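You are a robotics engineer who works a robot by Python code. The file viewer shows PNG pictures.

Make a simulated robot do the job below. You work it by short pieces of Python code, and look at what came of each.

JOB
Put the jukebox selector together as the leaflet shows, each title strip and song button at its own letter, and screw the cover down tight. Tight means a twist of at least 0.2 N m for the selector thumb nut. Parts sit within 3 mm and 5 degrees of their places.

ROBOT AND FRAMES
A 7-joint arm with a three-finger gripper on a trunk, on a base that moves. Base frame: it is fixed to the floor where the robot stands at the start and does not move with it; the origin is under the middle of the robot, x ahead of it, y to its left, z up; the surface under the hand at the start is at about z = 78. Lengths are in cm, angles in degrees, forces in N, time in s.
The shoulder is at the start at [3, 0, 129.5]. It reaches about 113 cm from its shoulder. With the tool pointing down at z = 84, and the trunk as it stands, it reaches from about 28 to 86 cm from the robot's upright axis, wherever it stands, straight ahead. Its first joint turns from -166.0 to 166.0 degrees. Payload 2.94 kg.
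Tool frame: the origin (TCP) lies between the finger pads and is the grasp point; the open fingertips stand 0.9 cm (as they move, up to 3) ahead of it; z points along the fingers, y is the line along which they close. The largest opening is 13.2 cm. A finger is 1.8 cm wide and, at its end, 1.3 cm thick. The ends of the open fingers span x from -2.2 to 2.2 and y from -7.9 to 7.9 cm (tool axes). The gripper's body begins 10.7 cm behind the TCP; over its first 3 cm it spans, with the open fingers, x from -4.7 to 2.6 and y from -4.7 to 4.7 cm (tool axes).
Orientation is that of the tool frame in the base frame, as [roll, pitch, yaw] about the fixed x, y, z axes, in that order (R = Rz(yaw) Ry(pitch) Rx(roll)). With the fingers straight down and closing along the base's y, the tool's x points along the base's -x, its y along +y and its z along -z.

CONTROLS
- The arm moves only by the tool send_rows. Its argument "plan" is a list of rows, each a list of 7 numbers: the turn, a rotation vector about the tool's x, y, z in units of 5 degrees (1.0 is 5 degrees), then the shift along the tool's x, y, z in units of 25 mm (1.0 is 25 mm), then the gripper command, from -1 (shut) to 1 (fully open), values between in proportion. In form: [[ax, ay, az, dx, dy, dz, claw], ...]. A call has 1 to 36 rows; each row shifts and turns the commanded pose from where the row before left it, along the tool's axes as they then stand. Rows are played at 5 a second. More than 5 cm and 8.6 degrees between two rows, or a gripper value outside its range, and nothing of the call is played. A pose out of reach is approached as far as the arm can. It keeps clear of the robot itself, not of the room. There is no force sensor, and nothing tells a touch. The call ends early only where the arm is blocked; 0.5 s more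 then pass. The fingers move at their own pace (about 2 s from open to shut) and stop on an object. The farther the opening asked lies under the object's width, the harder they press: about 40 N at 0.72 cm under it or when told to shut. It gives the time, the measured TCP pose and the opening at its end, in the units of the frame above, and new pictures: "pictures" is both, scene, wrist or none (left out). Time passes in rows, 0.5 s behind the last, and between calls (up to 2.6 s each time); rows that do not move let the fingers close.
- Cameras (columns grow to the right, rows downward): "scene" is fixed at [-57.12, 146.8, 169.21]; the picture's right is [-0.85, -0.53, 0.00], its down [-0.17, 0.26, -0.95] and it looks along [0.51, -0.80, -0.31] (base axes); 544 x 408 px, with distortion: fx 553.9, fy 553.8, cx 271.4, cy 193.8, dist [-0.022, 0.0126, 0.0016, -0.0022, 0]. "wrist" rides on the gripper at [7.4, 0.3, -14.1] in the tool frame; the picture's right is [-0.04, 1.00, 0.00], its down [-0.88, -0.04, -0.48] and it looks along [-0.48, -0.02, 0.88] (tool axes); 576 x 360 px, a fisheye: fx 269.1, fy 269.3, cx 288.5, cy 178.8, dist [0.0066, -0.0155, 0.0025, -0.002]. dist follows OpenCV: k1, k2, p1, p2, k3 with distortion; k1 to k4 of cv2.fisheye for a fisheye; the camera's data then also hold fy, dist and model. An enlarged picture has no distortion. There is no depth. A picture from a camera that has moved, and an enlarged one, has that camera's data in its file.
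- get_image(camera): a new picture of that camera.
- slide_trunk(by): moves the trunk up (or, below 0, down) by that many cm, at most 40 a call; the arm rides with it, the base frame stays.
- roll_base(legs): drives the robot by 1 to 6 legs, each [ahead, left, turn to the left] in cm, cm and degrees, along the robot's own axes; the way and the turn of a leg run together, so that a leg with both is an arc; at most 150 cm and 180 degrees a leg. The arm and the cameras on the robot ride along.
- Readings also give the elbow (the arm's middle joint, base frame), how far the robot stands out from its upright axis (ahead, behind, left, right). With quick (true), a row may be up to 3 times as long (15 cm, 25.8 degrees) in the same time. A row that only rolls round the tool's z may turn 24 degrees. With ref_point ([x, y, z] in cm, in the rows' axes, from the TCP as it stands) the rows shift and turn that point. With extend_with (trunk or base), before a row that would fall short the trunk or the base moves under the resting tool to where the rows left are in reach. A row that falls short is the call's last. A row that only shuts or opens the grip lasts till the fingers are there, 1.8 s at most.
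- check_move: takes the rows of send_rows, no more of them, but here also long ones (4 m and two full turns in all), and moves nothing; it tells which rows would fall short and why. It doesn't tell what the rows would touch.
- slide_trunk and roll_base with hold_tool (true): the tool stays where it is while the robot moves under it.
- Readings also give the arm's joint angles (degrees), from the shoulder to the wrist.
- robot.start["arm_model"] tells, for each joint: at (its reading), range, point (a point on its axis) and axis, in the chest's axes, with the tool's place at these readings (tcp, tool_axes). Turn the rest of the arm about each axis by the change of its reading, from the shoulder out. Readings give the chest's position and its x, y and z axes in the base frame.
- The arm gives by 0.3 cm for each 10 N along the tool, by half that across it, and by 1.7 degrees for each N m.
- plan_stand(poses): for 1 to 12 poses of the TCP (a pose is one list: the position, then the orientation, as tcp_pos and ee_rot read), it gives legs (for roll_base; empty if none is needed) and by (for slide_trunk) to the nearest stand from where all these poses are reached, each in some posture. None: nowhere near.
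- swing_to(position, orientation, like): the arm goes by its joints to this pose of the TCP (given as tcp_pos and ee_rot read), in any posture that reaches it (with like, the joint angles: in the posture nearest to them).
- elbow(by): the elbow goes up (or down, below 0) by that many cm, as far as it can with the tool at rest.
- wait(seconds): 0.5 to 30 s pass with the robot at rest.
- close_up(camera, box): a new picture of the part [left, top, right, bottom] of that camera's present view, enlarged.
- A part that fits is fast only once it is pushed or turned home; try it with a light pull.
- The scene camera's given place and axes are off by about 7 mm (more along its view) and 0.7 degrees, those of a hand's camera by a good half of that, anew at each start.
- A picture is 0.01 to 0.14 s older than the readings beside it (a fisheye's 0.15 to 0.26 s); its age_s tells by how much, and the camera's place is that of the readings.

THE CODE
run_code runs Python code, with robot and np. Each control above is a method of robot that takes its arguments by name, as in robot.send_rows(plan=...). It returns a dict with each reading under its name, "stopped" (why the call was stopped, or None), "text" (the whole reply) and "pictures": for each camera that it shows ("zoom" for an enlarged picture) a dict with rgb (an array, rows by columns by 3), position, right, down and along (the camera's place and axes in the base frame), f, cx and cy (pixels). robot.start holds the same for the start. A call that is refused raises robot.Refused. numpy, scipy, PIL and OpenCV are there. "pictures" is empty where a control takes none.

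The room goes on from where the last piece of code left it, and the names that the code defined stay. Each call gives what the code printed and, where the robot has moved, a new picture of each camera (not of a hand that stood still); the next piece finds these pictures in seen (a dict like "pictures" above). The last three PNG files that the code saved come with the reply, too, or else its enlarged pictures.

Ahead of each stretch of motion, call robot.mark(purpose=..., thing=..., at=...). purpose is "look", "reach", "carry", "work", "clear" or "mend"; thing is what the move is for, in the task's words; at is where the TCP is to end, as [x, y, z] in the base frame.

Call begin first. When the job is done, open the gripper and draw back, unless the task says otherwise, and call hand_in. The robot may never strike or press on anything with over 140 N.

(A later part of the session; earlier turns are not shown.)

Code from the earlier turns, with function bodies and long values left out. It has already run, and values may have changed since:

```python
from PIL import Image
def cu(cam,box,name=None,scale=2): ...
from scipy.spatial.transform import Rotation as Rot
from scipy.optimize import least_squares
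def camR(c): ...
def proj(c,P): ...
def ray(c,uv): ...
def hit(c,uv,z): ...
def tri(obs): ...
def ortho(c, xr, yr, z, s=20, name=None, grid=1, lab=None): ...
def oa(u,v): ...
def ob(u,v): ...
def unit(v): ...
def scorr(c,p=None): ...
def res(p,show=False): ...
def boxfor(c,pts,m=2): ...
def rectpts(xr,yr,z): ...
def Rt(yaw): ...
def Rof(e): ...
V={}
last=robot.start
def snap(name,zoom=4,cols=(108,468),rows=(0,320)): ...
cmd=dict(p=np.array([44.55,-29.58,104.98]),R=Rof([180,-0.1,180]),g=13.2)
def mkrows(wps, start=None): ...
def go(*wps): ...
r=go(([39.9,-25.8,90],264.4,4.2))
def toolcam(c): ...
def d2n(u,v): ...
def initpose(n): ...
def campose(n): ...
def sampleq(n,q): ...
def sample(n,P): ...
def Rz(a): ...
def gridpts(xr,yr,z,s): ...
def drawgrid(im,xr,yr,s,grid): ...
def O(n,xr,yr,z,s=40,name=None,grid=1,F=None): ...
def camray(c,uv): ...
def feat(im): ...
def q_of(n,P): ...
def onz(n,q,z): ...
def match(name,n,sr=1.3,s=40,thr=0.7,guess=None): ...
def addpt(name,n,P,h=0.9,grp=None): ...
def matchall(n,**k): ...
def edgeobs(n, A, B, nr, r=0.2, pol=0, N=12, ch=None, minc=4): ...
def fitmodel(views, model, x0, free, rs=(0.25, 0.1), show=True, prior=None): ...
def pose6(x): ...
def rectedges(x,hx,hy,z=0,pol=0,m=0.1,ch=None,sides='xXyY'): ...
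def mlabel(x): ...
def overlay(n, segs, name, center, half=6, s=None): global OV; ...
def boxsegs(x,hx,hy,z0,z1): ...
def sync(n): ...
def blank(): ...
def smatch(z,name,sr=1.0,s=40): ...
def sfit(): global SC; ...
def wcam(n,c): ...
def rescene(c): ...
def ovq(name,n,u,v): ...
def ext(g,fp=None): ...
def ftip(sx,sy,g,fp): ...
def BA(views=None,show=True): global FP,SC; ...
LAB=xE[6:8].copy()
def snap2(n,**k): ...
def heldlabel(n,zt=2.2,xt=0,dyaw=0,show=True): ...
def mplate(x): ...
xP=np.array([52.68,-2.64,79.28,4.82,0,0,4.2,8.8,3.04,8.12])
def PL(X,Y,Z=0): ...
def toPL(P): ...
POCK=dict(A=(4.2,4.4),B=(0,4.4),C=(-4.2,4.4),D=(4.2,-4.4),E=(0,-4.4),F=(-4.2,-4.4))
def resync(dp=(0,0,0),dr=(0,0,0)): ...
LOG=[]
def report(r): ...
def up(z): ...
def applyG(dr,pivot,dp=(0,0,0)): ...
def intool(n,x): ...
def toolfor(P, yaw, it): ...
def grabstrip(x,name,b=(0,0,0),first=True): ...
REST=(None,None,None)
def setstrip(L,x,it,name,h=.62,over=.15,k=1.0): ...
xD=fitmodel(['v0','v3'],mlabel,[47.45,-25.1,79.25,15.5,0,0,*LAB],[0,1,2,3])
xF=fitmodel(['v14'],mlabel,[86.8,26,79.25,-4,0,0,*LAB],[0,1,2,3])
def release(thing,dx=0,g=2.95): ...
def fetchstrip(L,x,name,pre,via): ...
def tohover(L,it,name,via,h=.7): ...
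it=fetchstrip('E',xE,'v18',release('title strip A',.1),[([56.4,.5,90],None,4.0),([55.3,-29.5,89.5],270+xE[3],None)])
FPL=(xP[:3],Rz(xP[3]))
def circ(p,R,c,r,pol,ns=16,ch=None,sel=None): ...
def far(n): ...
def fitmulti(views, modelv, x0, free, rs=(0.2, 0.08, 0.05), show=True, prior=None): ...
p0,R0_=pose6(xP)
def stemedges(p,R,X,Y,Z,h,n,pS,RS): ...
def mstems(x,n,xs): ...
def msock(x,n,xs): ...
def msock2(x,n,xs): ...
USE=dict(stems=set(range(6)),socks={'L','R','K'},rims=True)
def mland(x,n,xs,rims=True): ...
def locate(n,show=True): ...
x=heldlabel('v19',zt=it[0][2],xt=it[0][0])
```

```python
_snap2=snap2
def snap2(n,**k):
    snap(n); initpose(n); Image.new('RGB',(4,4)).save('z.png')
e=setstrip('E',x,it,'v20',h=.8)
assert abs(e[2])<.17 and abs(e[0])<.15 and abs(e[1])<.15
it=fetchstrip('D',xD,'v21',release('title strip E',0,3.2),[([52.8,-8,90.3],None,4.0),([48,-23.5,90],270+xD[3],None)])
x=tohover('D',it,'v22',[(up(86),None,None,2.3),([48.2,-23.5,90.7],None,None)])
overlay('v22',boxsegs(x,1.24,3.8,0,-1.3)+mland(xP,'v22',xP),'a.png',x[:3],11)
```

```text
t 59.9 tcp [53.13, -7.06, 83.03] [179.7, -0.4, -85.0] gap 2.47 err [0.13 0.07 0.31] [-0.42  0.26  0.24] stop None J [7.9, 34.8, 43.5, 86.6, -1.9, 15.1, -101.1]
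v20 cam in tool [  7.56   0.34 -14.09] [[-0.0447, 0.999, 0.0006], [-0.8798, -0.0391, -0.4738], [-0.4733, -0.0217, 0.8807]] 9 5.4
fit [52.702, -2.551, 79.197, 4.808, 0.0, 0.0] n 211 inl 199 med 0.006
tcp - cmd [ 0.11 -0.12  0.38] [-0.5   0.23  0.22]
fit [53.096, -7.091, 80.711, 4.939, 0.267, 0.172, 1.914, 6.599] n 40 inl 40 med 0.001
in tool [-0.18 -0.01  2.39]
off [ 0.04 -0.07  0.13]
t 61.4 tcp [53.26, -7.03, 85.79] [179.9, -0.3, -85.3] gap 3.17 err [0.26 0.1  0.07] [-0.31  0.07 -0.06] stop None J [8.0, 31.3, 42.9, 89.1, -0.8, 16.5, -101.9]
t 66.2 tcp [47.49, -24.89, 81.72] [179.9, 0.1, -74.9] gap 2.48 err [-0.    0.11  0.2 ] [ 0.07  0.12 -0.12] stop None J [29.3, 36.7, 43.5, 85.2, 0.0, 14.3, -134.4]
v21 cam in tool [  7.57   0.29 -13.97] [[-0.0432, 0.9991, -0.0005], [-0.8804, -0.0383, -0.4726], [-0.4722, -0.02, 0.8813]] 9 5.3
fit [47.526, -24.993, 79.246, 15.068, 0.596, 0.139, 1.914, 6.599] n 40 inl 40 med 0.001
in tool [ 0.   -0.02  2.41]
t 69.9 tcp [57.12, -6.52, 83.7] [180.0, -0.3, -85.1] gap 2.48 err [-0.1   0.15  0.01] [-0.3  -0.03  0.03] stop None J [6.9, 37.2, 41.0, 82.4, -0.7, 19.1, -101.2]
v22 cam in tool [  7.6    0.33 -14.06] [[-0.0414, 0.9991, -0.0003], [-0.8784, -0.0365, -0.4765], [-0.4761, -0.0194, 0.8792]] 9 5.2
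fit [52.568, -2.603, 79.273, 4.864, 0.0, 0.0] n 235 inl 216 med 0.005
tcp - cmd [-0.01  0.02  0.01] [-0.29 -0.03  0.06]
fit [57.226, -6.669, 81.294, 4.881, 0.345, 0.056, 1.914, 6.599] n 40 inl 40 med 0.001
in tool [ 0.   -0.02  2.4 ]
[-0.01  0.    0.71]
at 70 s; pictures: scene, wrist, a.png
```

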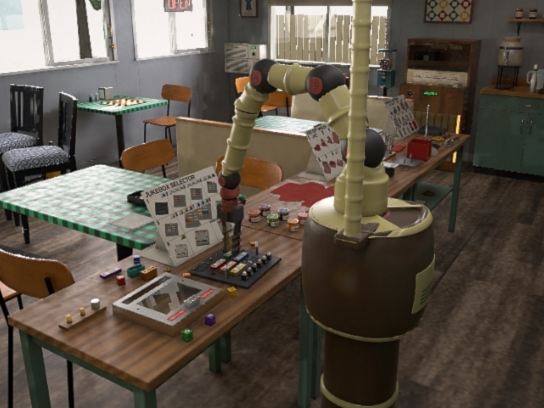

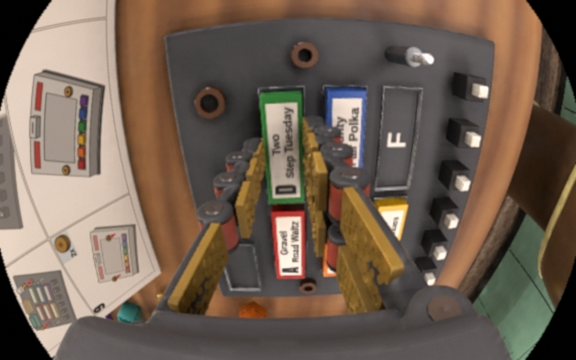

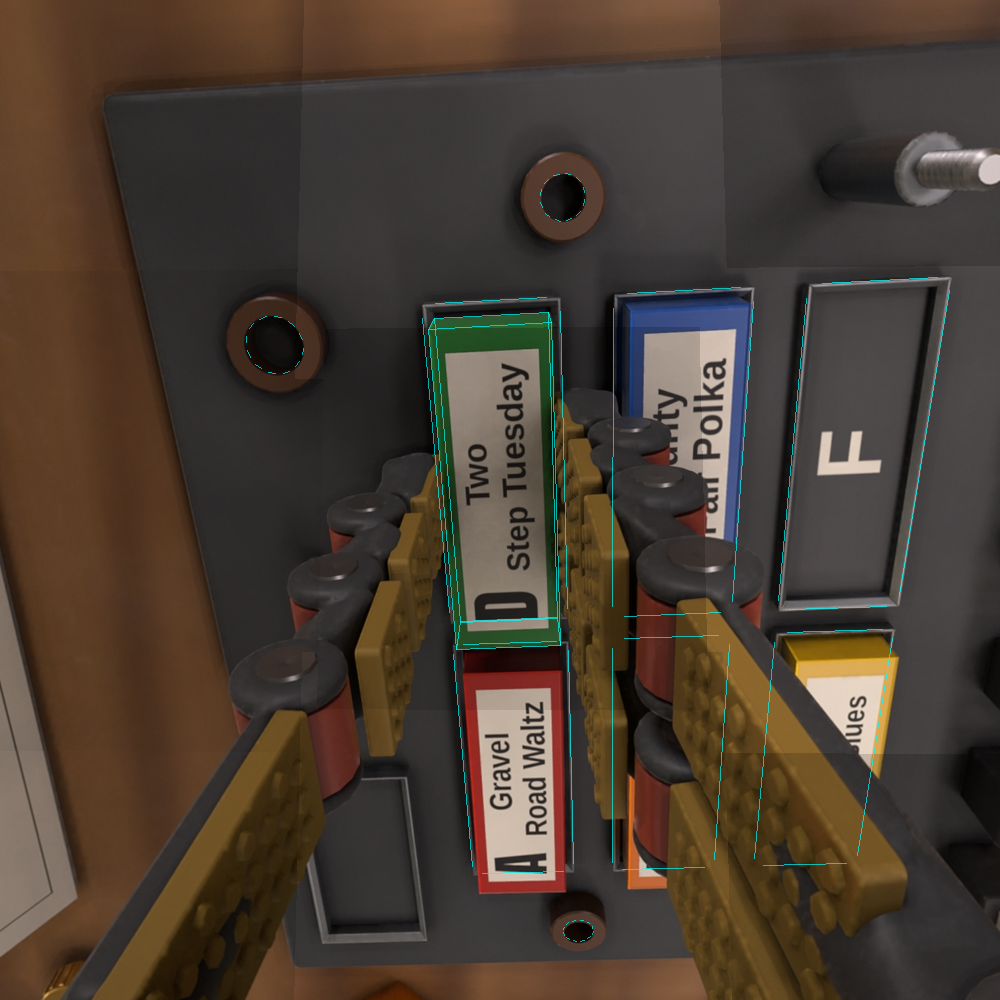

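```python
e=setstrip('D',x,it,'v23',h=.71)
assert abs(e[2])<.17 and abs(e[0])<.15 and abs(e[1])<.15
go(*release('title strip D',.1),(up(92),None,4.0))
pre=np.array(last['tcp_pos'])
robot.mark(purpose='reach',thing='title strip F',at=[86.7,26,81.5])
r=robot.roll_base(legs=[[3,14,0]]); print(r['text'])
r=robot.slide_trunk(by=-17,hold_tool=True); print(r['text']); last=r
snap2('v24'); 
cmd['p']=V['v24']['p'].copy(); cmd['R']=V['v24']['R'].copy(); LOG.clear()
locate('v24')
overlay('v24',mland(xP,'v24',xP),'a.png',PL(2,6,0),14)
```

```text
t 71.0 tcp [57.12, -6.59, 83.19] [-179.9, -0.5, -85.2] gap 2.48 err [-0.11  0.08  0.36] [-0.49 -0.14 -0.01] stop None J [6.8, 38.1, 41.0, 81.6, -1.4, 18.9, -100.4]
v23 cam in tool [  7.61   0.2  -13.94] [[-0.0421, 0.9991, -0.0021], [-0.8791, -0.038, -0.4751], [-0.4747, -0.0182, 0.88]] 9 4.5
fit [52.62, -2.587, 79.208, 4.791, 0.0, 0.0] n 232 inl 227 med 0.006
tcp - cmd [-0.01 -0.07  0.37] [-0.53 -0.1   0.07]
fit [57.237, -6.77, 80.784, 4.836, 0.116, 0.036, 1.914, 6.599] n 40 inl 40 med 0.001
in tool [ 0.   -0.01  2.41]
off [-0.01 -0.1   0.2 ]
Traceback (most recent call last):
  File "code40", line 3, in <module>
    assert abs(e[2])<.17 and abs(e[0])<.15 and abs(e[1])<.15
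           ^^^^^^^^^^^^^^^^^^^^^^^^^^^^^^^^^^^^^^^^^^^^^^^^^
AssertionError
at 71 s; pictures: scene, wrist
```

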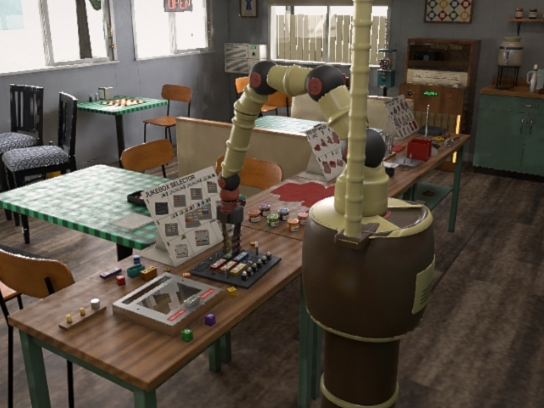

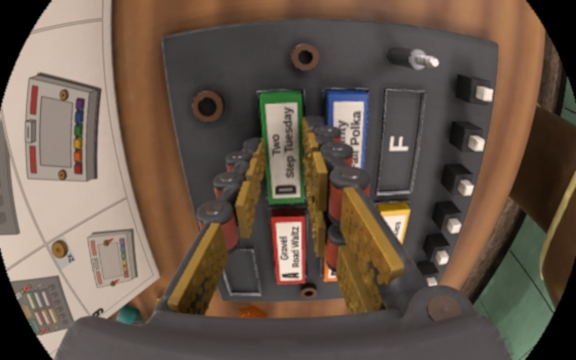

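```python
p=cmd['p'].copy()
go((p+[0,.1,.3],None,None),(p+[0,.12,.3],None,None),(p+[0,.12,-.05],None,None,.2),REST)
snap2('v24'); locate('v24'); x=heldlabel('v24',zt=it[0][2],xt=it[0][0]); e=toPL(x)-[*POCK['D'],1.3]; print(e)
```

```text
t 72.1 tcp [57.16, -6.57, 83.17] [-179.9, -0.5, -85.2] gap 2.48 err [-0.07 -0.02  0.39] [-0.49 -0.14 -0.01] stop None J [6.8, 38.1, 41.0, 81.6, -1.3, 19.0, -100.4]
v24 cam in tool [  7.62   0.19 -13.93] [[-0.0424, 0.9991, -0.0026], [-0.8788, -0.0385, -0.4756], [-0.4753, -0.0178, 0.8797]] 9 5.3
fit [52.622, -2.607, 79.237, 4.805, 0.0, 0.0] n 235 inl 220 med 0.005
tcp - cmd [ 0.03 -0.15  0.36] [-0.51 -0.08  0.05]
fit [57.275, -6.731, 80.731, 4.812, 0.138, 0.018, 1.914, 6.599] n 40 inl 40 med 0.001
in tool [ 0.   -0.01  2.41]
[ 0.04 -0.06  0.15]
at 72 s; pictures: scene, wrist
```

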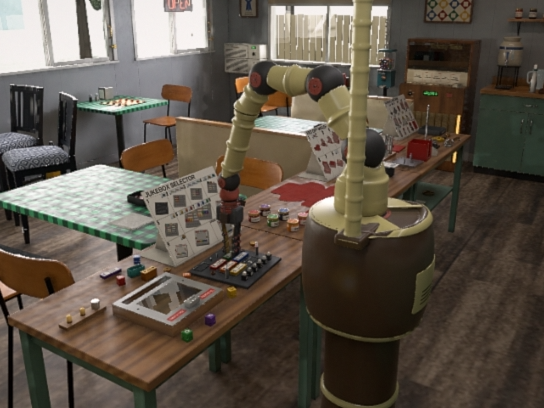

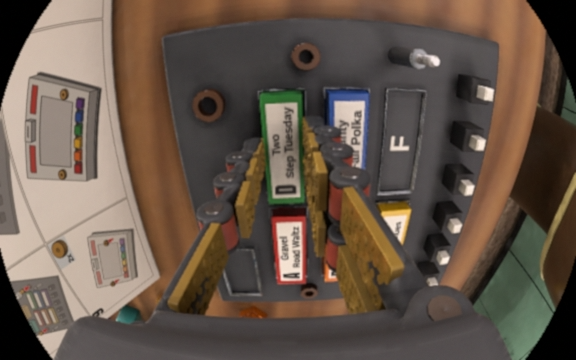

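```python
go(*release('title strip D',.1),(up(92),None,4.0))
robot.mark(purpose='reach',thing='title strip F',at=[86.7,26,81.5])
r=robot.roll_base(legs=[[3,14,0]]); print(r['text'])
r=robot.slide_trunk(by=-17,hold_tool=True); print(r['text']); last=r
snap2('v25'); 
cmd['p']=V['v25']['p'].copy(); cmd['R']=V['v25']['R'].copy(); LOG.clear()
locate('v25')
overlay('v25',mland(xP,'v25',xP),'a.png',PL(2,6,0),14)
for L in 'ABCDE':
    y=fitmodel(['v25'],mlabel,[*PL(*POCK[L],1.3),4.82,0,0,*LAB],[0,1,2,3],show=False); print(L,toPL(y)-[*POCK[L],1.3],y[3])
```

```text
t 73.9 tcp [57.41, -6.65, 92.18] [-179.8, -0.2, -85.0] gap 3.95 err [ 0.18 -0.1   0.18] [-0.18 -0.22  0.19] stop None J [6.9, 27.9, 38.9, 87.8, -0.4, 24.8, -101.4]
clock: 75.6
tcp_pos: [60.48, 7.46, 92.19]
ee_rot: [-179.9, -0.5, -85.0]
finger_gap: 3.95
joint angles: [6.9, 28.0, 38.9, 87.8, -0.5, 24.9, -101.4]
elbow: [38.75, 9.78, 154.9]
trunk travel left (down, up): [-36.5, 17.5]
robot x, y, heading: [3.28, 13.89, -0.1]
stands out: [62.9, 28.6, 28.1, 27.0]
chest position: [4.04, 13.97, 129.98]
chest axes: [[1.0, 0.0018, -0.0054], [-0.0018, 1.0, -0.0013], [0.0053, 0.0013, 1.0]]
clock: 85.3
tcp_pos: [60.53, 7.35, 92.08]
ee_rot: [-179.9, -0.3, -85.0]
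finger_gap: 3.95
joint angles: [6.9, 11.7, 37.5, 90.2, -0.3, 40.1, -101.5]
elbow: [30.14, 10.96, 148.1]
trunk travel left (down, up): [-19.5, 34.5]
robot x, y, heading: [3.27, 13.87, -0.1]
stands out: [63.0, 28.6, 27.9, 27.0]
chest position: [3.6, 13.81, 114.4]
chest axes: [[1.0, 0.0016, -0.0046], [-0.0016, 1.0, -0.0004], [0.0046, 0.0004, 1.0]]
v25 cam in tool [  7.61   0.33 -14.09] [[-0.043, 0.9991, 0.0], [-0.8786, -0.0378, -0.4761], [-0.4757, -0.0205, 0.8794]] 9 5.2
fit [52.661, -2.578, 79.232, 4.9, 0.0, 0.0] n 216 inl 216 med 0.003
tcp - cmd [ 0.03 -0.07  0.05] [-0.    0.   -0.08]
A [-0.   -0.01  0.06] 4.237730579531207
B [-0.05 -0.04  0.08] 4.81511335905432
C [ 0.02 -0.03  0.07] 5.057411847250124
D [ 0.04 -0.06 -0.03] 4.883417659270036
E [-0.07 -0.05  0.01] 4.7850308361017975
at 85 s; pictures: scene, wrist, a.png
```

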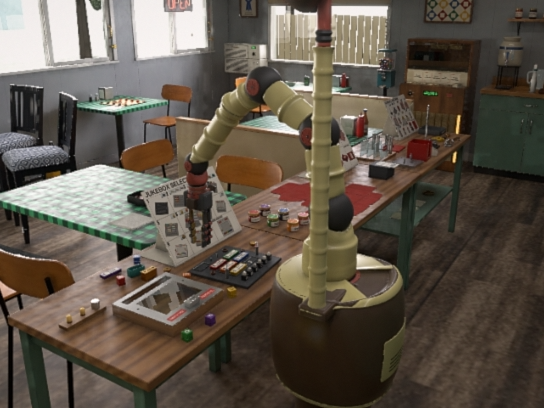

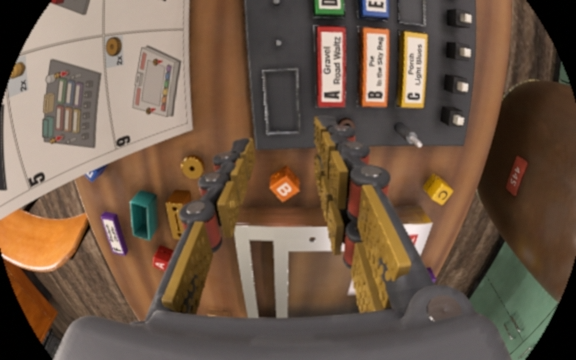

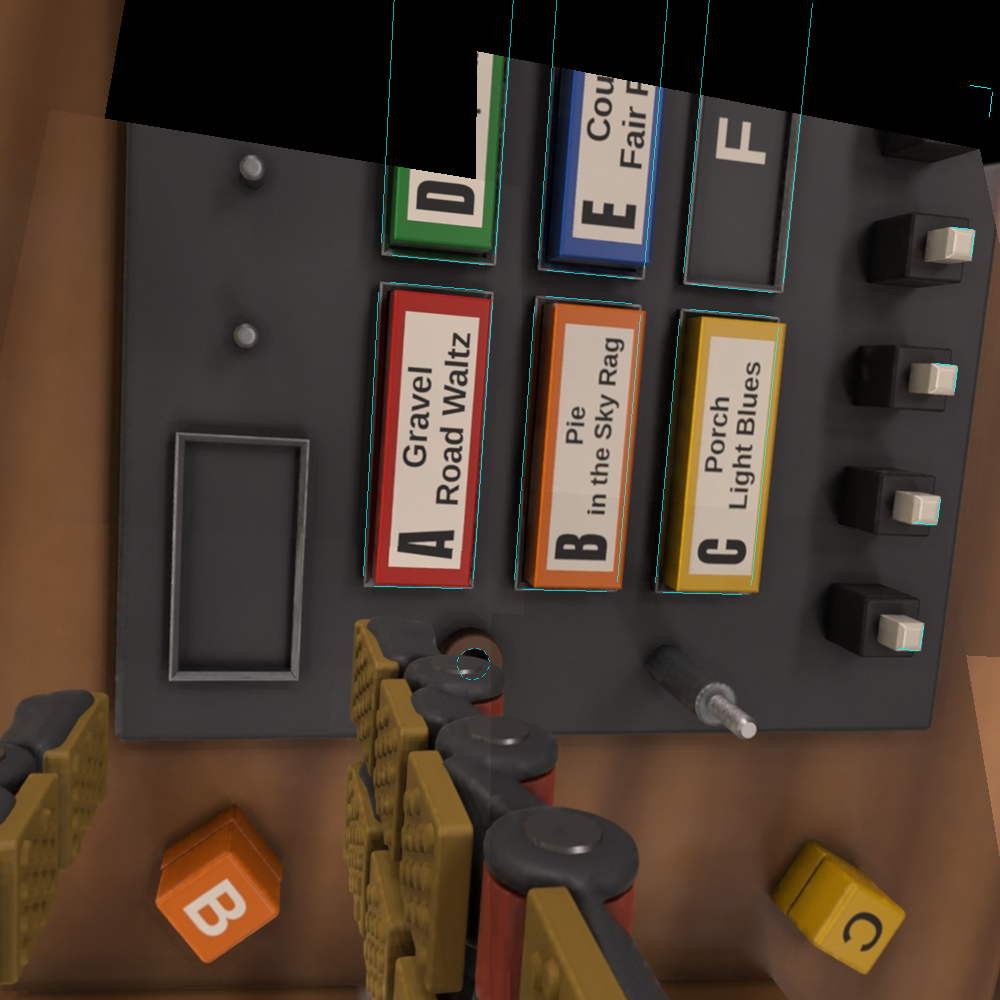

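```python
S=rescene(cu('scene',[135,160,255,270]))
w=wcam('v25',V['v25']['cam'])
print('leaflet',hit(S,(203,396),77.95),hit(S,(446,262),77.95))
for uv in [(70,120),(341,22)]:
    d=ray(S,uv); y=10.4 if uv[0]<100 else -32.6; print(S['position']+d*(y-S['position'][1])/d[1])
G=np.array([xF[0],xF[1],81.52])
wps=[([69,22,92],270,None),([84,25.8,90],270+xF[3],None),(G+[0,0,6],None,None,3),(G+[0,0,5],None,None),REST]
print(robot.check_move(plan=mkrows(wps+[(G,None,None)])[0])['text'])
go(*wps); snap('v26',cols=(108,516)); initpose('v26')
xF=fitmodel(['v26'],mlabel,xF,[0,1,2,3],rs=(.3,.12,.06)); print(V['v26']['p']-cmd['p'])
O('v26',(64,92),(10,42),81,32,'a.png',2);
```

```text
leaflet [71.17  8.36 77.95] [ 70.63 -32.78  77.95]
[ 84.47  10.4  105.04]
[ 84.6  -32.6  104.55]
every row is in reach
t 88.0 tcp [86.78, 26.18, 86.52] [-179.9, 0.1, -93.8] gap 3.95 err [0.09 0.19 0.  ] [ 0.09 -0.11  0.07] stop None J [-8.6, 58.0, 15.9, 41.2, 0.1, 64.4, -77.5]
v26 cam in tool [  7.52   0.27 -14.13] [[-0.0437, 0.999, -0.0003], [-0.8782, -0.0386, -0.4768], [-0.4764, -0.0206, 0.879]] 12 7.7
fit [86.706, 25.814, 79.301, -3.726, 0.0, 0.0, 1.914, 6.599] n 40 inl 40 med 0.004
[0.1  0.13 0.03]
at 88 s; pictures: scene, wrist, a.png
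```

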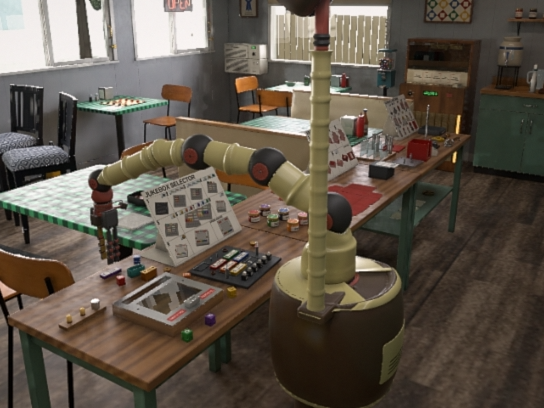

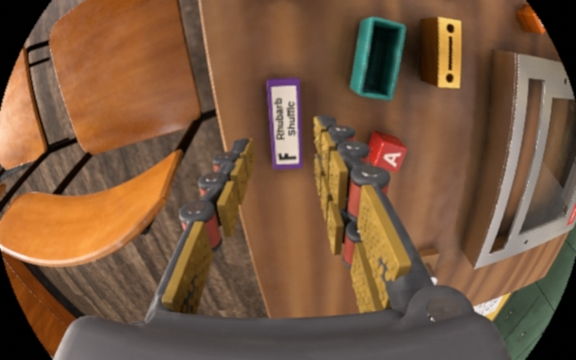

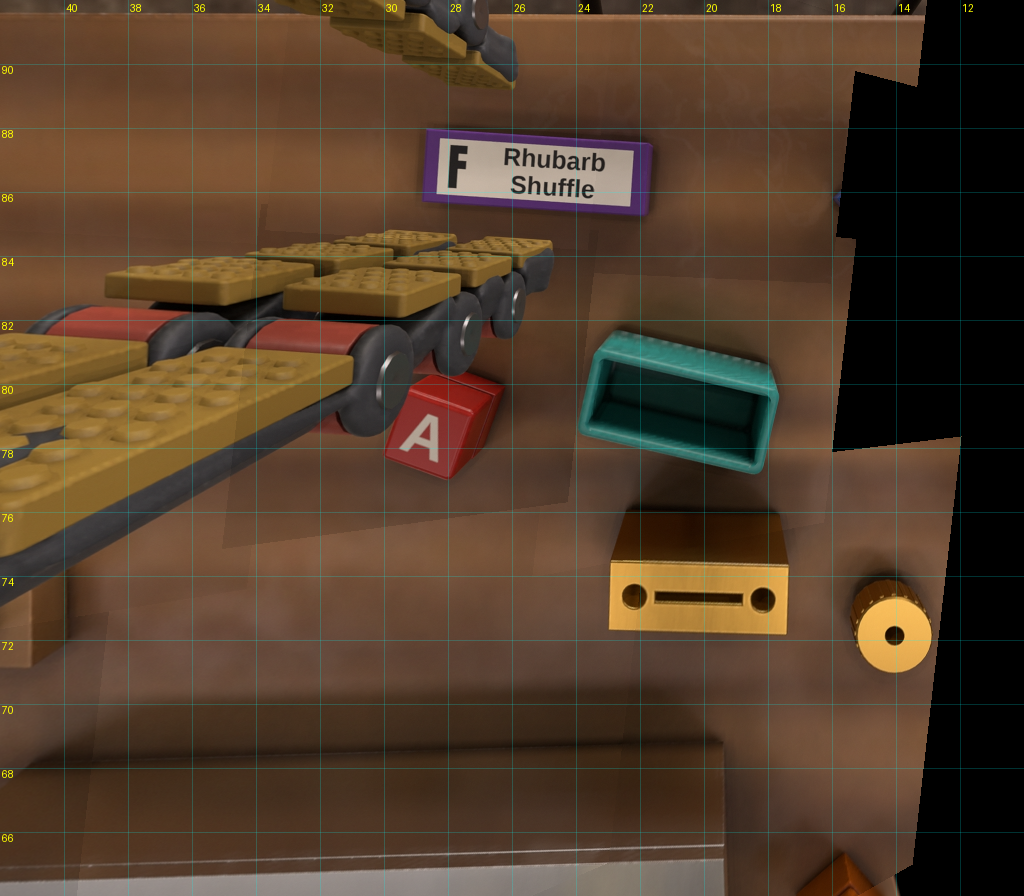

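```python
G=np.array([xF[0]-.07,xF[1]-.1,81.55])
go((G+[0,0,1.8],270+xF[3],3.7,1.7),(G,None,None,.9),REST,(None,None,1.8)); assert last['finger_gap']>2.2
snap2('v27'); y=heldlabel('v27'); it=intool('v27',y)
x=tohover('F',it,'v28',[(up(86),None,None,2.3),([84,25.5,90.3],None,None),([68,19,90.5],269,None)])
overlay('v28',boxsegs(x,1.24,3.8,0,-1.3)+mland(xP,'v28',xP),'a.png',x[:3],11)
```

```text
t 91.4 tcp [86.75, 25.83, 81.62] [180.0, 0.1, -93.8] gap 2.47 err [0.11 0.12 0.07] [ 0.1  -0.01 -0.07] stop None J [-8.3, 61.6, 16.7, 40.0, 0.2, 61.2, -77.9]
v27 cam in tool [  7.54   0.27 -13.96] [[-0.0438, 0.999, 0.0011], [-0.8788, -0.038, -0.4756], [-0.4751, -0.0218, 0.8797]] 9 5.1
fit [86.797, 25.932, 79.203, -3.926, 0.448, 0.038, 1.914, 6.599] n 40 inl 40 med 0.001
in tool [-0.17 -0.02  2.36]
t 96.9 tcp [48.73, -7.5, 83.59] [179.9, -0.2, -85.2] gap 2.47 err [-0.13  0.05 -0.05] [-0.21  0.08 -0.15] stop None J [26.6, 9.4, 44.4, 98.1, -0.3, 27.9, -121.0]
v28 cam in tool [  7.59   0.25 -14.05] [[-0.0451, 0.999, -0.0008], [-0.8789, -0.04, -0.4754], [-0.475, -0.0207, 0.8798]] 9 5.1
fit [52.845, -2.575, 79.175, 4.9, 0.0, 0.0] n 211 inl 196 med 0.007
tcp - cmd [-0.27 -0.1   0.04] [-0.24  0.09 -0.26]
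fit [48.589, -7.488, 81.315, 4.571, 0.18, 0.115, 1.914, 6.599] n 40 inl 40 med 0.001
in tool [-0.17 -0.02  2.36]
[-0.28 -0.09  0.73]
at 97 s; pictures: scene, wrist, a.png
```

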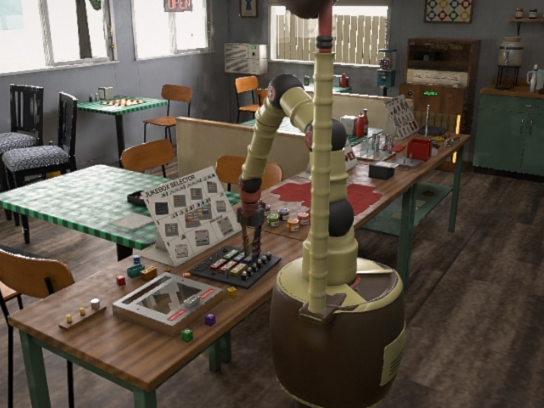

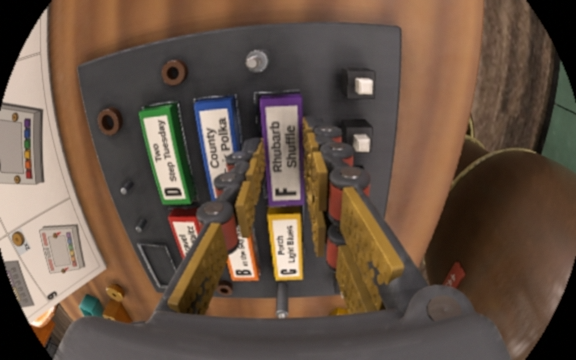

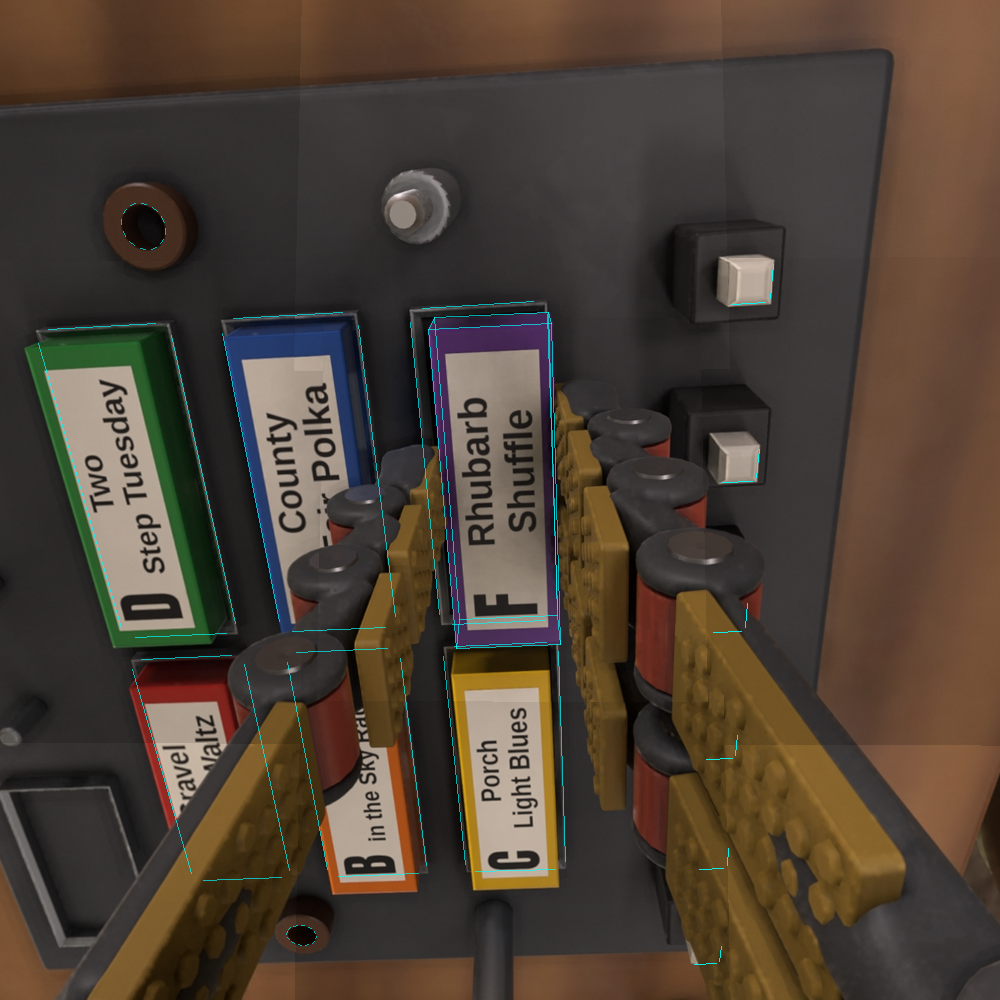

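```python
d=(PL(*POCK['F'],1.3)-x[:3]); p=cmd['p'].copy()
go((p+[d[0],d[1],-.1],Rz(xP[3]-x[3])@cmd['R'],None,.2),(p+[d[0],d[1],d[2]-.12],None,None,.3),REST)
snap2('v29'); locate('v29'); x=heldlabel('v29',zt=it[0][2],xt=it[0][0]); print(toPL(x)-[*POCK['F'],1.3])
xM=[73.35,20.2,81.0,-1.3,0,0]; xX=[79.1,20.8,81.0,-13.5,0,0]
overlay('v26',boxsegs(xM,1.1,2.8,0,-3.05)+boxsegs(xX,1.35,2.9,0,-3.05),'a.png',np.array([76,20.5,80]),7)
overlay('v25',boxsegs(xM,1.1,2.8,0,-3.05)+boxsegs(xX,1.35,2.9,0,-3.05),'b.png',np.array([76,20.5,80]),7)
```

```text
t 98.1 tcp [48.93, -7.42, 83.14] [180.0, -0.2, -84.8] gap 2.47 err [-0.21  0.02  0.36] [-0.2  -0.02  0.01] stop None J [26.3, 10.3, 44.6, 97.4, -0.2, 27.6, -121.3]
v29 cam in tool [  7.44   0.23 -14.05] [[-0.0427, 0.9991, -0.0016], [-0.8779, -0.0383, -0.4773], [-0.4769, -0.0189, 0.8787]] 9 5.3
fit [52.615, -2.642, 79.275, 4.88, 0.0, 0.0] n 222 inl 203 med 0.006
tcp - cmd [-0.13  0.02  0.35] [-0.17  0.01 -0.03]
fit [49.008, -7.251, 80.772, 5.063, 0.253, 0.074, 1.914, 6.599] n 40 inl 40 med 0.001
in tool [-0.17 -0.01  2.36]
[0.15 0.11 0.19]
at 98 s; pictures: scene, wrist, a.png, b.png
```

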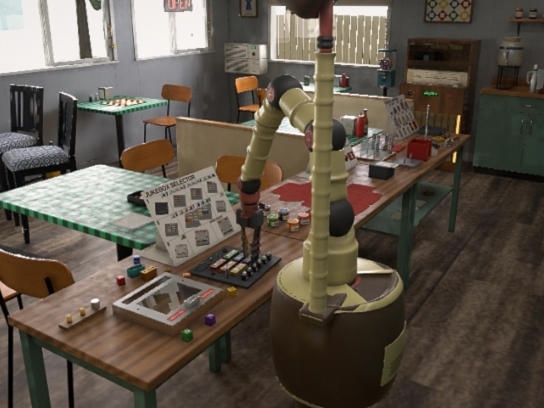

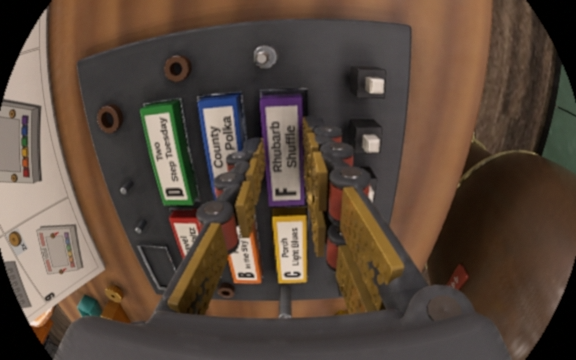

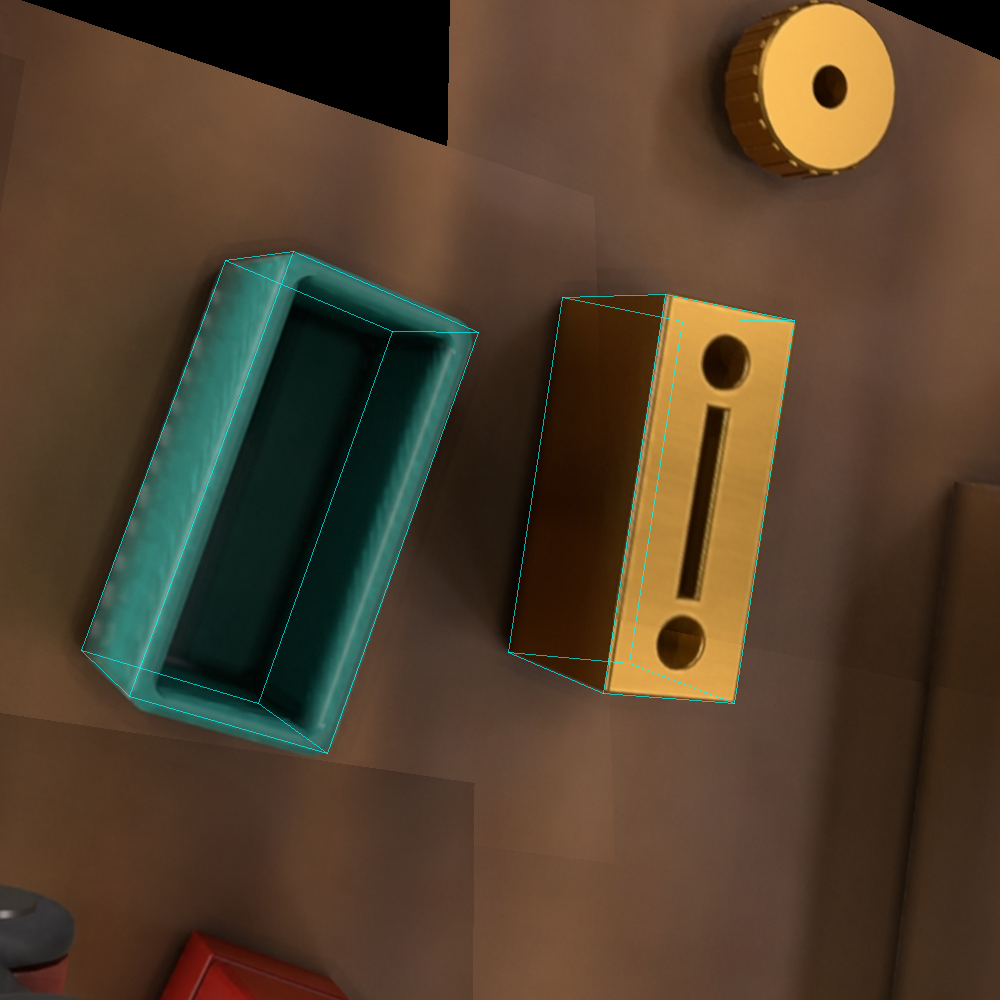

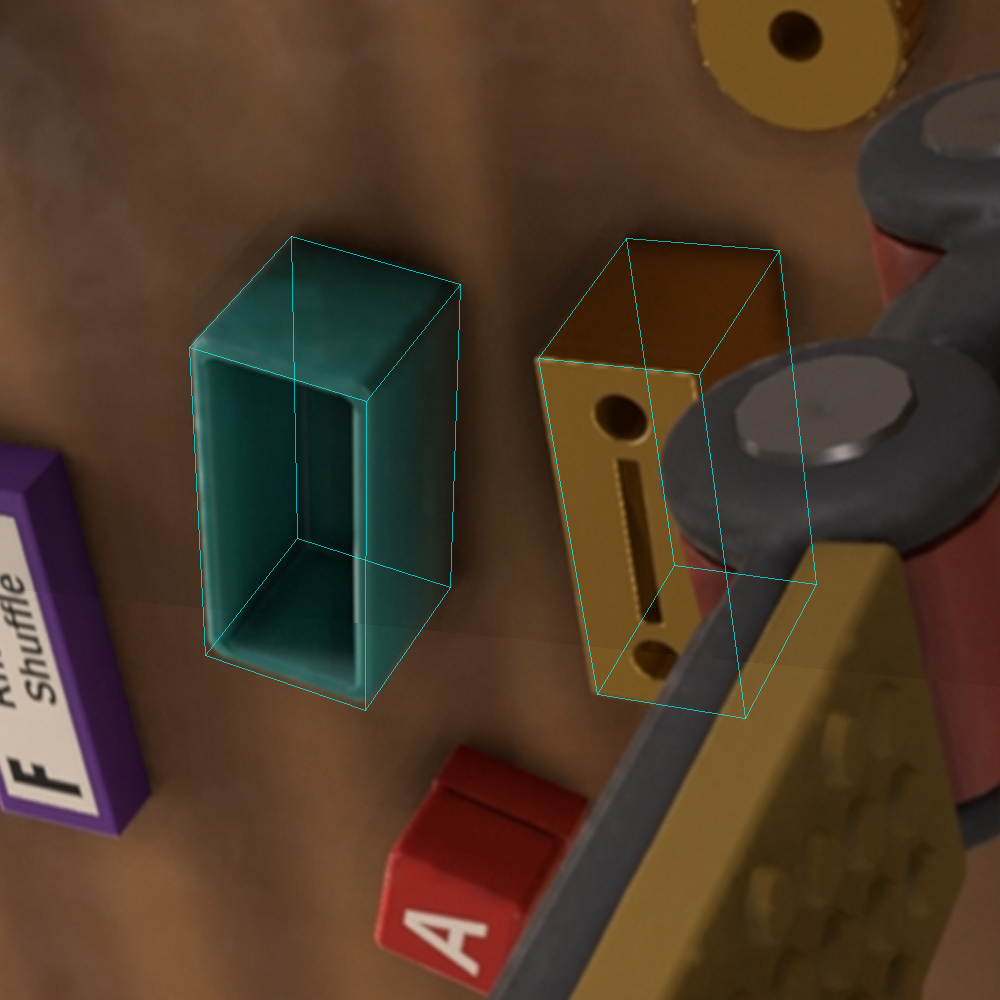

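```python
p=cmd['p'].copy()
go((p+[-.1,-.08,.4],None,None),(p+[-.13,-.1,.4],None,None),(p+[-.13,-.1,-.03],None,None,.22),REST)
snap2('v30'); locate('v30'); x=heldlabel('v30',zt=it[0][2],xt=it[0][0]); print(toPL(x)-[*POCK['F'],1.3])
def mmech(x,n,xs):
    p,R=pose6(x)
    return rectedges(x,x[6],x[7],0,-1,m=.2,ch=(1,1,0))+circ(p,R,(0,x[8],0),x[9],1,ns=12)+circ(p,R,(0,-x[8],0),x[9],1,ns=12)
xM=fitmulti(['v26','v27','v25','v14','v5'],mmech,[*xM,1.1,2.8,2,.39],[0,1,2,3,6,7,8,9],rs=(.2,.1,.06))
```

```text
t 99.2 tcp [48.99, -7.44, 82.88] [179.9, 0.0, -85.0] gap 2.47 err [-0.02  0.1   0.13] [-0.01  0.1  -0.19] stop None J [26.5, 10.5, 44.7, 97.4, -0.1, 27.4, -121.5]
v30 cam in tool [  7.64   0.4  -14.23] [[-0.0416, 0.9991, -0.0011], [-0.8792, -0.0371, -0.475], [-0.4746, -0.0188, 0.88]] 9 5.4
fit [52.672, -2.673, 79.163, 4.682, 0.0, 0.0] n 209 inl 203 med 0.006
tcp - cmd [-0.06 -0.    0.32] [-0.05  0.11  0.01]
fit [48.947, -7.372, 80.703, 5.094, 0.371, 0.123, 1.914, 6.599] n 40 inl 40 med 0.001
in tool [-0.17 -0.01  2.36]
[ 0.08 -0.    0.12]
fit [73.397, 20.136, 81.07, -1.546, 0.0, 0.0, 1.095, 2.813, 1.995, 0.351] n 199 inl 183 med 0.005
at 99 s; pictures: scene, wrist
```

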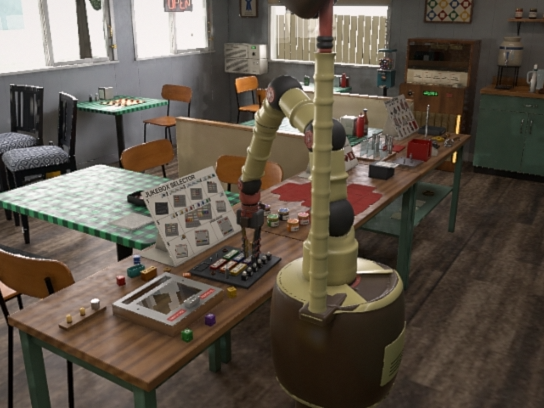

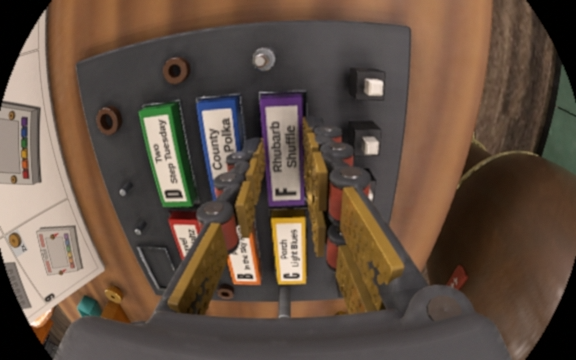

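```python
go(*release('title strip F',-.1))
G=np.array([xM[0],xM[1],82.55])
robot.mark(purpose='reach',thing='coin mechanism',at=list(G))
go(([49.5,-6.5,90.3],None,3.3),([72,19,90.3],270+xM[3],None),(G+[0,0,4.5],None,None,3.3),(G+[0,0,1.8],None,None,1.4),(G,None,None,.9),REST,(None,None,1.5))
assert last['finger_gap']>1.85
snap2('v31')
def held(n,model,x0,t,free=(0,1,2,3,4,5),rs=(.3,.12,.06),dyaw=0,base=270):
    v=V[n]; x0=np.array(x0,float); x0[:3]=v['p']+v['R']@np.array(t); x0[3]=(np.degrees(np.arctan2(v['R'][1,0],v['R'][0,0]))-base+dyaw+180)%360-180; x0[4:6]=0
    x=fitmulti([n],model,x0,free,rs=rs,prior={4:1,5:1}); print('in tool',v['R'].T@(x[:3]-v['p'])); return x
y=held('v31',mmech,xM,(0,0,1.5)); it=intool('v31',y)
def hoverto(Pp,yaw,it,thing,via,h,zc=90.5):
    T,ty=toolfor(Pp,yaw,it)
    robot.mark(purpose='carry',thing=thing,at=list(T))
    u=unit(np.r_[np.array(via[-1][0])[:2]-T[:2],0]); H=T+[0,0,h]
    go(*via,([T[0]+u[0]*1.2,T[1]+u[1]*1.2,max(zc,H[2]+4)],ty,None),(H+[0,0,2.6],None,None,3),(H+[0,0,.8],None,None,1.0),(H,None,None,.4),REST,REST)
    return T
T=hoverto(PL(9,0,3.1),xP[3],it,'coin mechanism',[(up(86),None,None,2),([72,18,89],None,None)],1.8,89)
snap2('v32'); locate('v32'); x=held('v32',mmech,xM,it[0]); print(toPL(x))
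overlay('v32',boxsegs(x,1.1,2.81,0,-3.1)+mland(xP,'v32',xP),'a.png',x[:3],11)
cu('scene',[200,235,250,272],'b.png');
```

```text
t 100.4 tcp [49.07, -7.58, 85.67] [179.8, 0.0, -85.0] gap 2.94 err [ 0.16 -0.04 -0.08] [-0.02  0.2  -0.19] stop None J [26.5, 8.0, 43.1, 98.5, -0.1, 30.3, -121.5]
t 106.3 tcp [73.5, 20.17, 82.36] [180.0, -0.2, -91.6] gap 2.16 err [ 0.1   0.03 -0.19] [-0.2   0.01 -0.05] stop None J [-5.4, 35.3, 31.8, 68.5, -0.4, 44.1, -82.7]
v31 cam in tool [  7.53   0.39 -14.14] [[-0.0426, 0.9991, -0.0003], [-0.8805, -0.0377, -0.4726], [-0.4722, -0.0199, 0.8813]] 9 4.8
fit [73.471, 20.119, 80.976, -1.748, -0.833, -0.094, 1.095, 2.813, 1.995, 0.351] n 61 inl 55 med 0.004
in tool [-0.05 -0.03  1.4 ]
t 109.9 tcp [61.68, -1.95, 85.52] [179.8, 0.0, -85.0] gap 2.16 err [ 0.05 -0.02 -0.06] [-0.02  0.2  -0.  ] stop None J [16.0, 20.0, 37.5, 84.7, -0.1, 37.7, -110.7]
v32 cam in tool [  7.5    0.29 -14.1 ] [[-0.046, 0.9989, 0.0002], [-0.8785, -0.0403, -0.476], [-0.4755, -0.022, 0.8794]] 9 4.8
fit [52.672, -2.499, 79.248, 4.904, 0.0, 0.0] n 273 inl 256 med 0.009
tcp - cmd [ 0.08 -0.22 -0.02] [-0.02  0.18 -0.15]
fit [61.735, -2.061, 84.057, 4.756, 0.402, 0.007, 1.095, 2.813, 1.995, 0.351] n 58 inl 54 med 0.006
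in tool [-0.09 -0.04  1.5 ]
[ 9.07 -0.18  4.78]
at 110 s; pictures: scene, wrist, a.png, b.png
```

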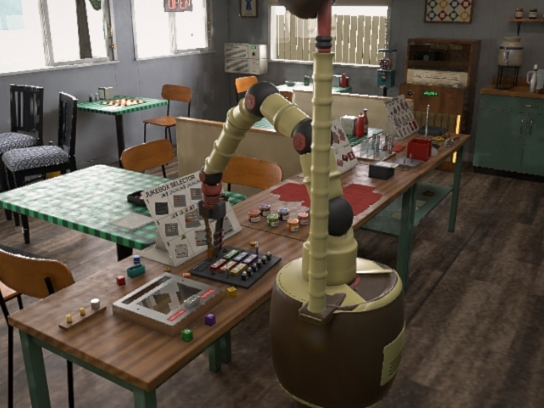

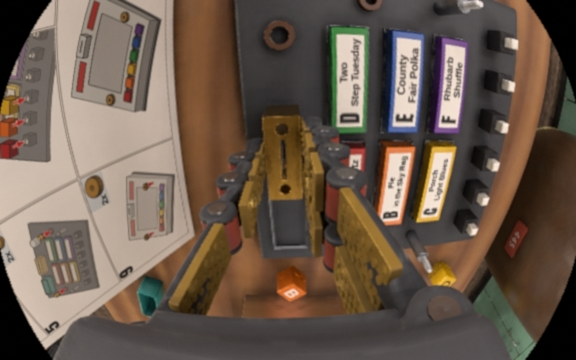

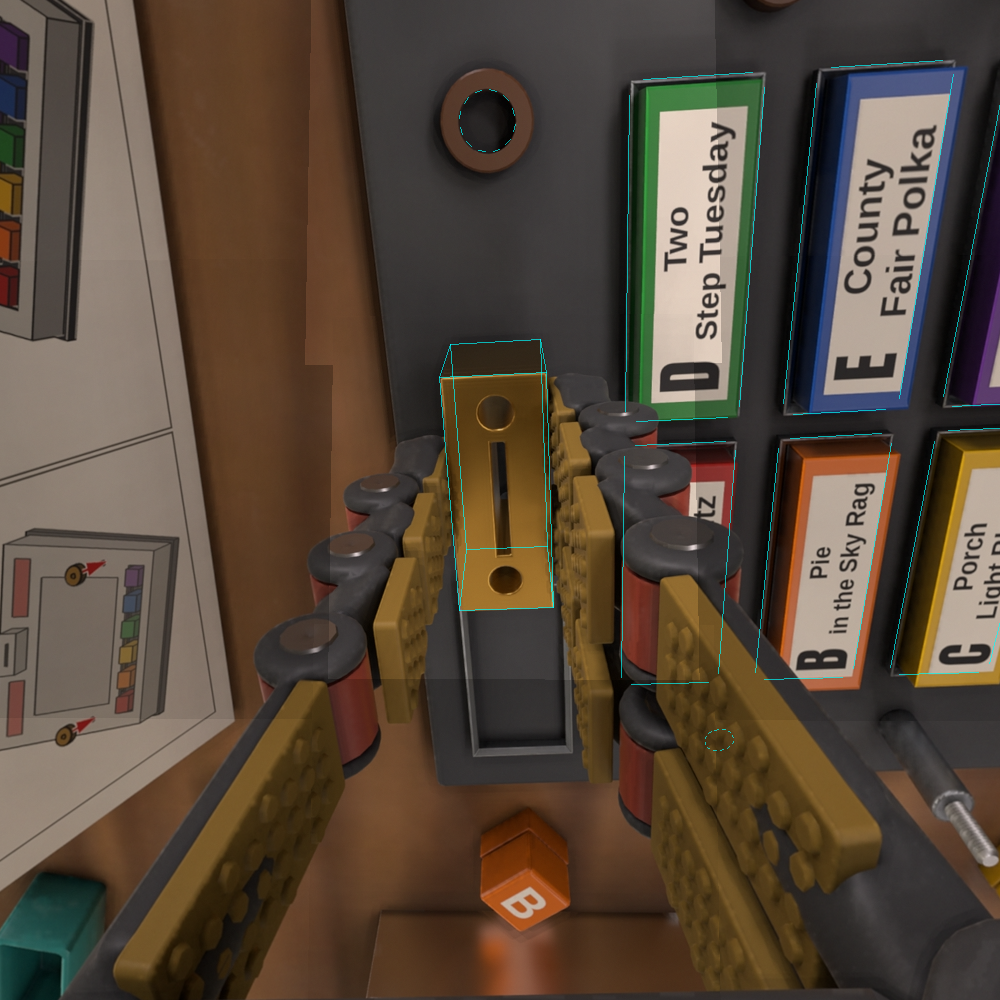

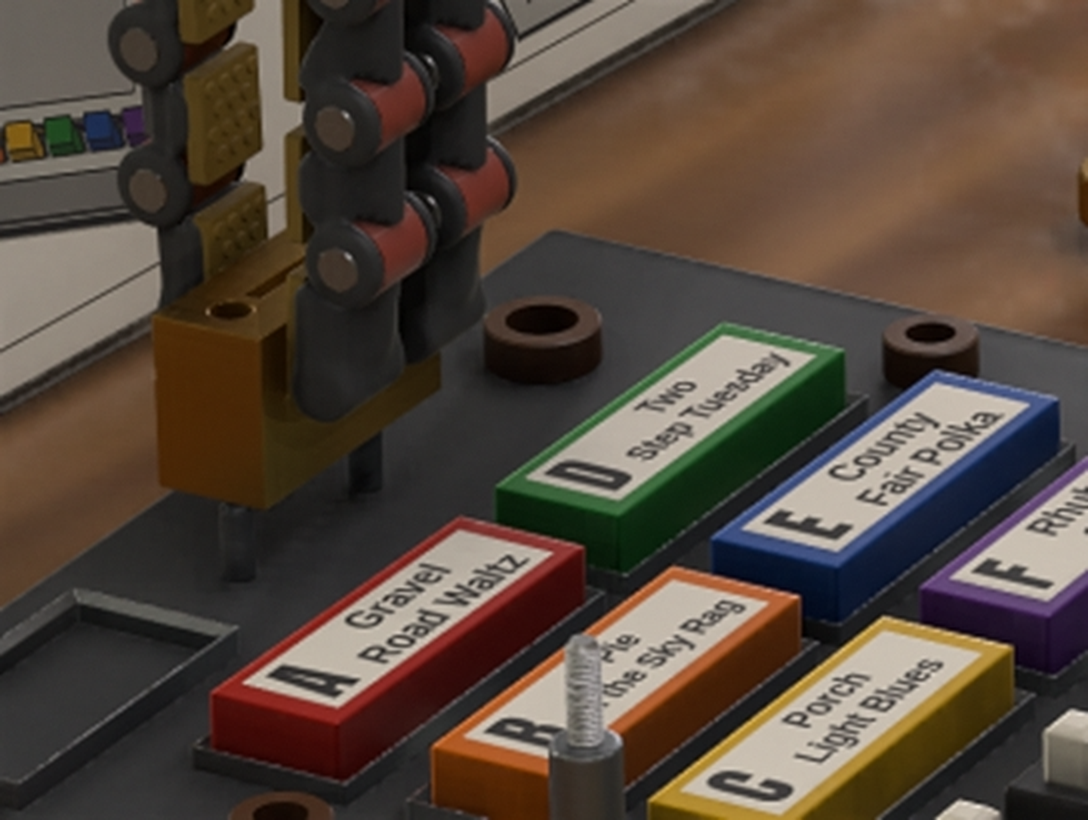

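```python
def held(n,model,x0,t,free=(0,1,2,3),rs=(.3,.12,.06),dyaw=0,base=270,tilt=None,show=True):
    v=V[n]; x0=np.array(x0,float); x0[:3]=v['p']+v['R']@np.array(t)
    Rp=v['R']@(Rt(base).T@Rz(dyaw) if tilt is None else tilt); e=Rot.from_matrix(Rp).as_euler('xyz',degrees=True); x0[3:6]=e[2],e[0],e[1]
    x=fitmulti([n],model,x0,free,rs=rs,show=show); print('in tool',v['R'].T@(x[:3]-v['p'])); return x
def mmech2(x,n,xs): return mmech(x,n,xs)+rectedges(x,x[6],x[7],-3.1,0,m=.2,sides='y')
for n in('v31','v32'):
    x=held(n,mmech,xM,(0,0,1.45)); x=held(n,mmech2,xM,(0,0,1.45),free=range(5))
x=held('v32',mmech,xM,(0,0,1.45)); p_,R_=pose6(x); print(toPL(p_+R_@[0,0,-3.1]))
```

```text
fit [73.474, 20.138, 80.926, -1.751, -0.318, -0.005, 1.095, 2.813, 1.995, 0.351] n 61 inl 55 med 0.006
in tool [-0.07 -0.03  1.45]
fit [73.483, 20.172, 80.841, -1.705, 0.371, -0.005, 1.095, 2.813, 1.995, 0.351] n 66 inl 63 med 0.007
in tool [-0.1  -0.04  1.54]
fit [61.736, -2.077, 84.1, 4.755, -0.008, 0.178, 1.095, 2.813, 1.995, 0.351] n 59 inl 53 med 0.009
in tool [-0.07 -0.04  1.46]
fit [61.736, -2.068, 84.074, 4.76, 0.249, 0.178, 1.095, 2.813, 1.995, 0.351] n 66 inl 61 med 0.006
in tool [-0.08 -0.04  1.49]
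fit [61.736, -2.077, 84.1, 4.755, -0.008, 0.178, 1.095, 2.813, 1.995, 0.351] n 59 inl 53 med 0.009
in tool [-0.07 -0.04  1.46]
[ 9.06 -0.2   1.72]
at 110 s; pictures: none, as the robot has not moved
```

```python
def PV(dX,dY,dZ=0): return Rz(xP[3])@np.array([dX,dY,dZ])
p=cmd['p'].copy(); dd=PV(-.05,.16)
go((p+dd+[0,0,-.08],None,None),REST,(p+dd+[0,0,-.65],None,None,.3),REST)
snap2('v33'); locate('v33'); x=held('v33',mmech,xM,(0,0,1.45)); p_,R_=pose6(x); print(toPL(p_+R_@[0,0,-3.1]))
```

```text
t 111.1 tcp [61.64, -1.71, 84.93] [179.7, 0.0, -85.0] gap 2.16 err [ 0.08  0.07 -0.  ] [-0.03  0.3  -0.  ] stop None J [15.8, 20.3, 37.8, 84.8, 0.0, 37.0, -110.5]
v33 cam in tool [  7.52   0.43 -14.02] [[-0.0458, 0.999, 0.0], [-0.8787, -0.0403, -0.4756], [-0.4751, -0.0218, 0.8797]] 9 5.9
fit [52.668, -2.536, 79.146, 4.885, 0.0, 0.0] n 280 inl 260 med 0.007
tcp - cmd [ 0.04 -0.11  0.1 ] [-0.05  0.28 -0.13]
fit [61.627, -1.814, 83.564, 4.804, -0.022, 0.283, 1.095, 2.813, 1.995, 0.351] n 58 inl 55 med 0.007
in tool [-0.07 -0.04  1.47]
[8.97 0.07 1.18]
at 111 s; pictures: scene, wrist
```

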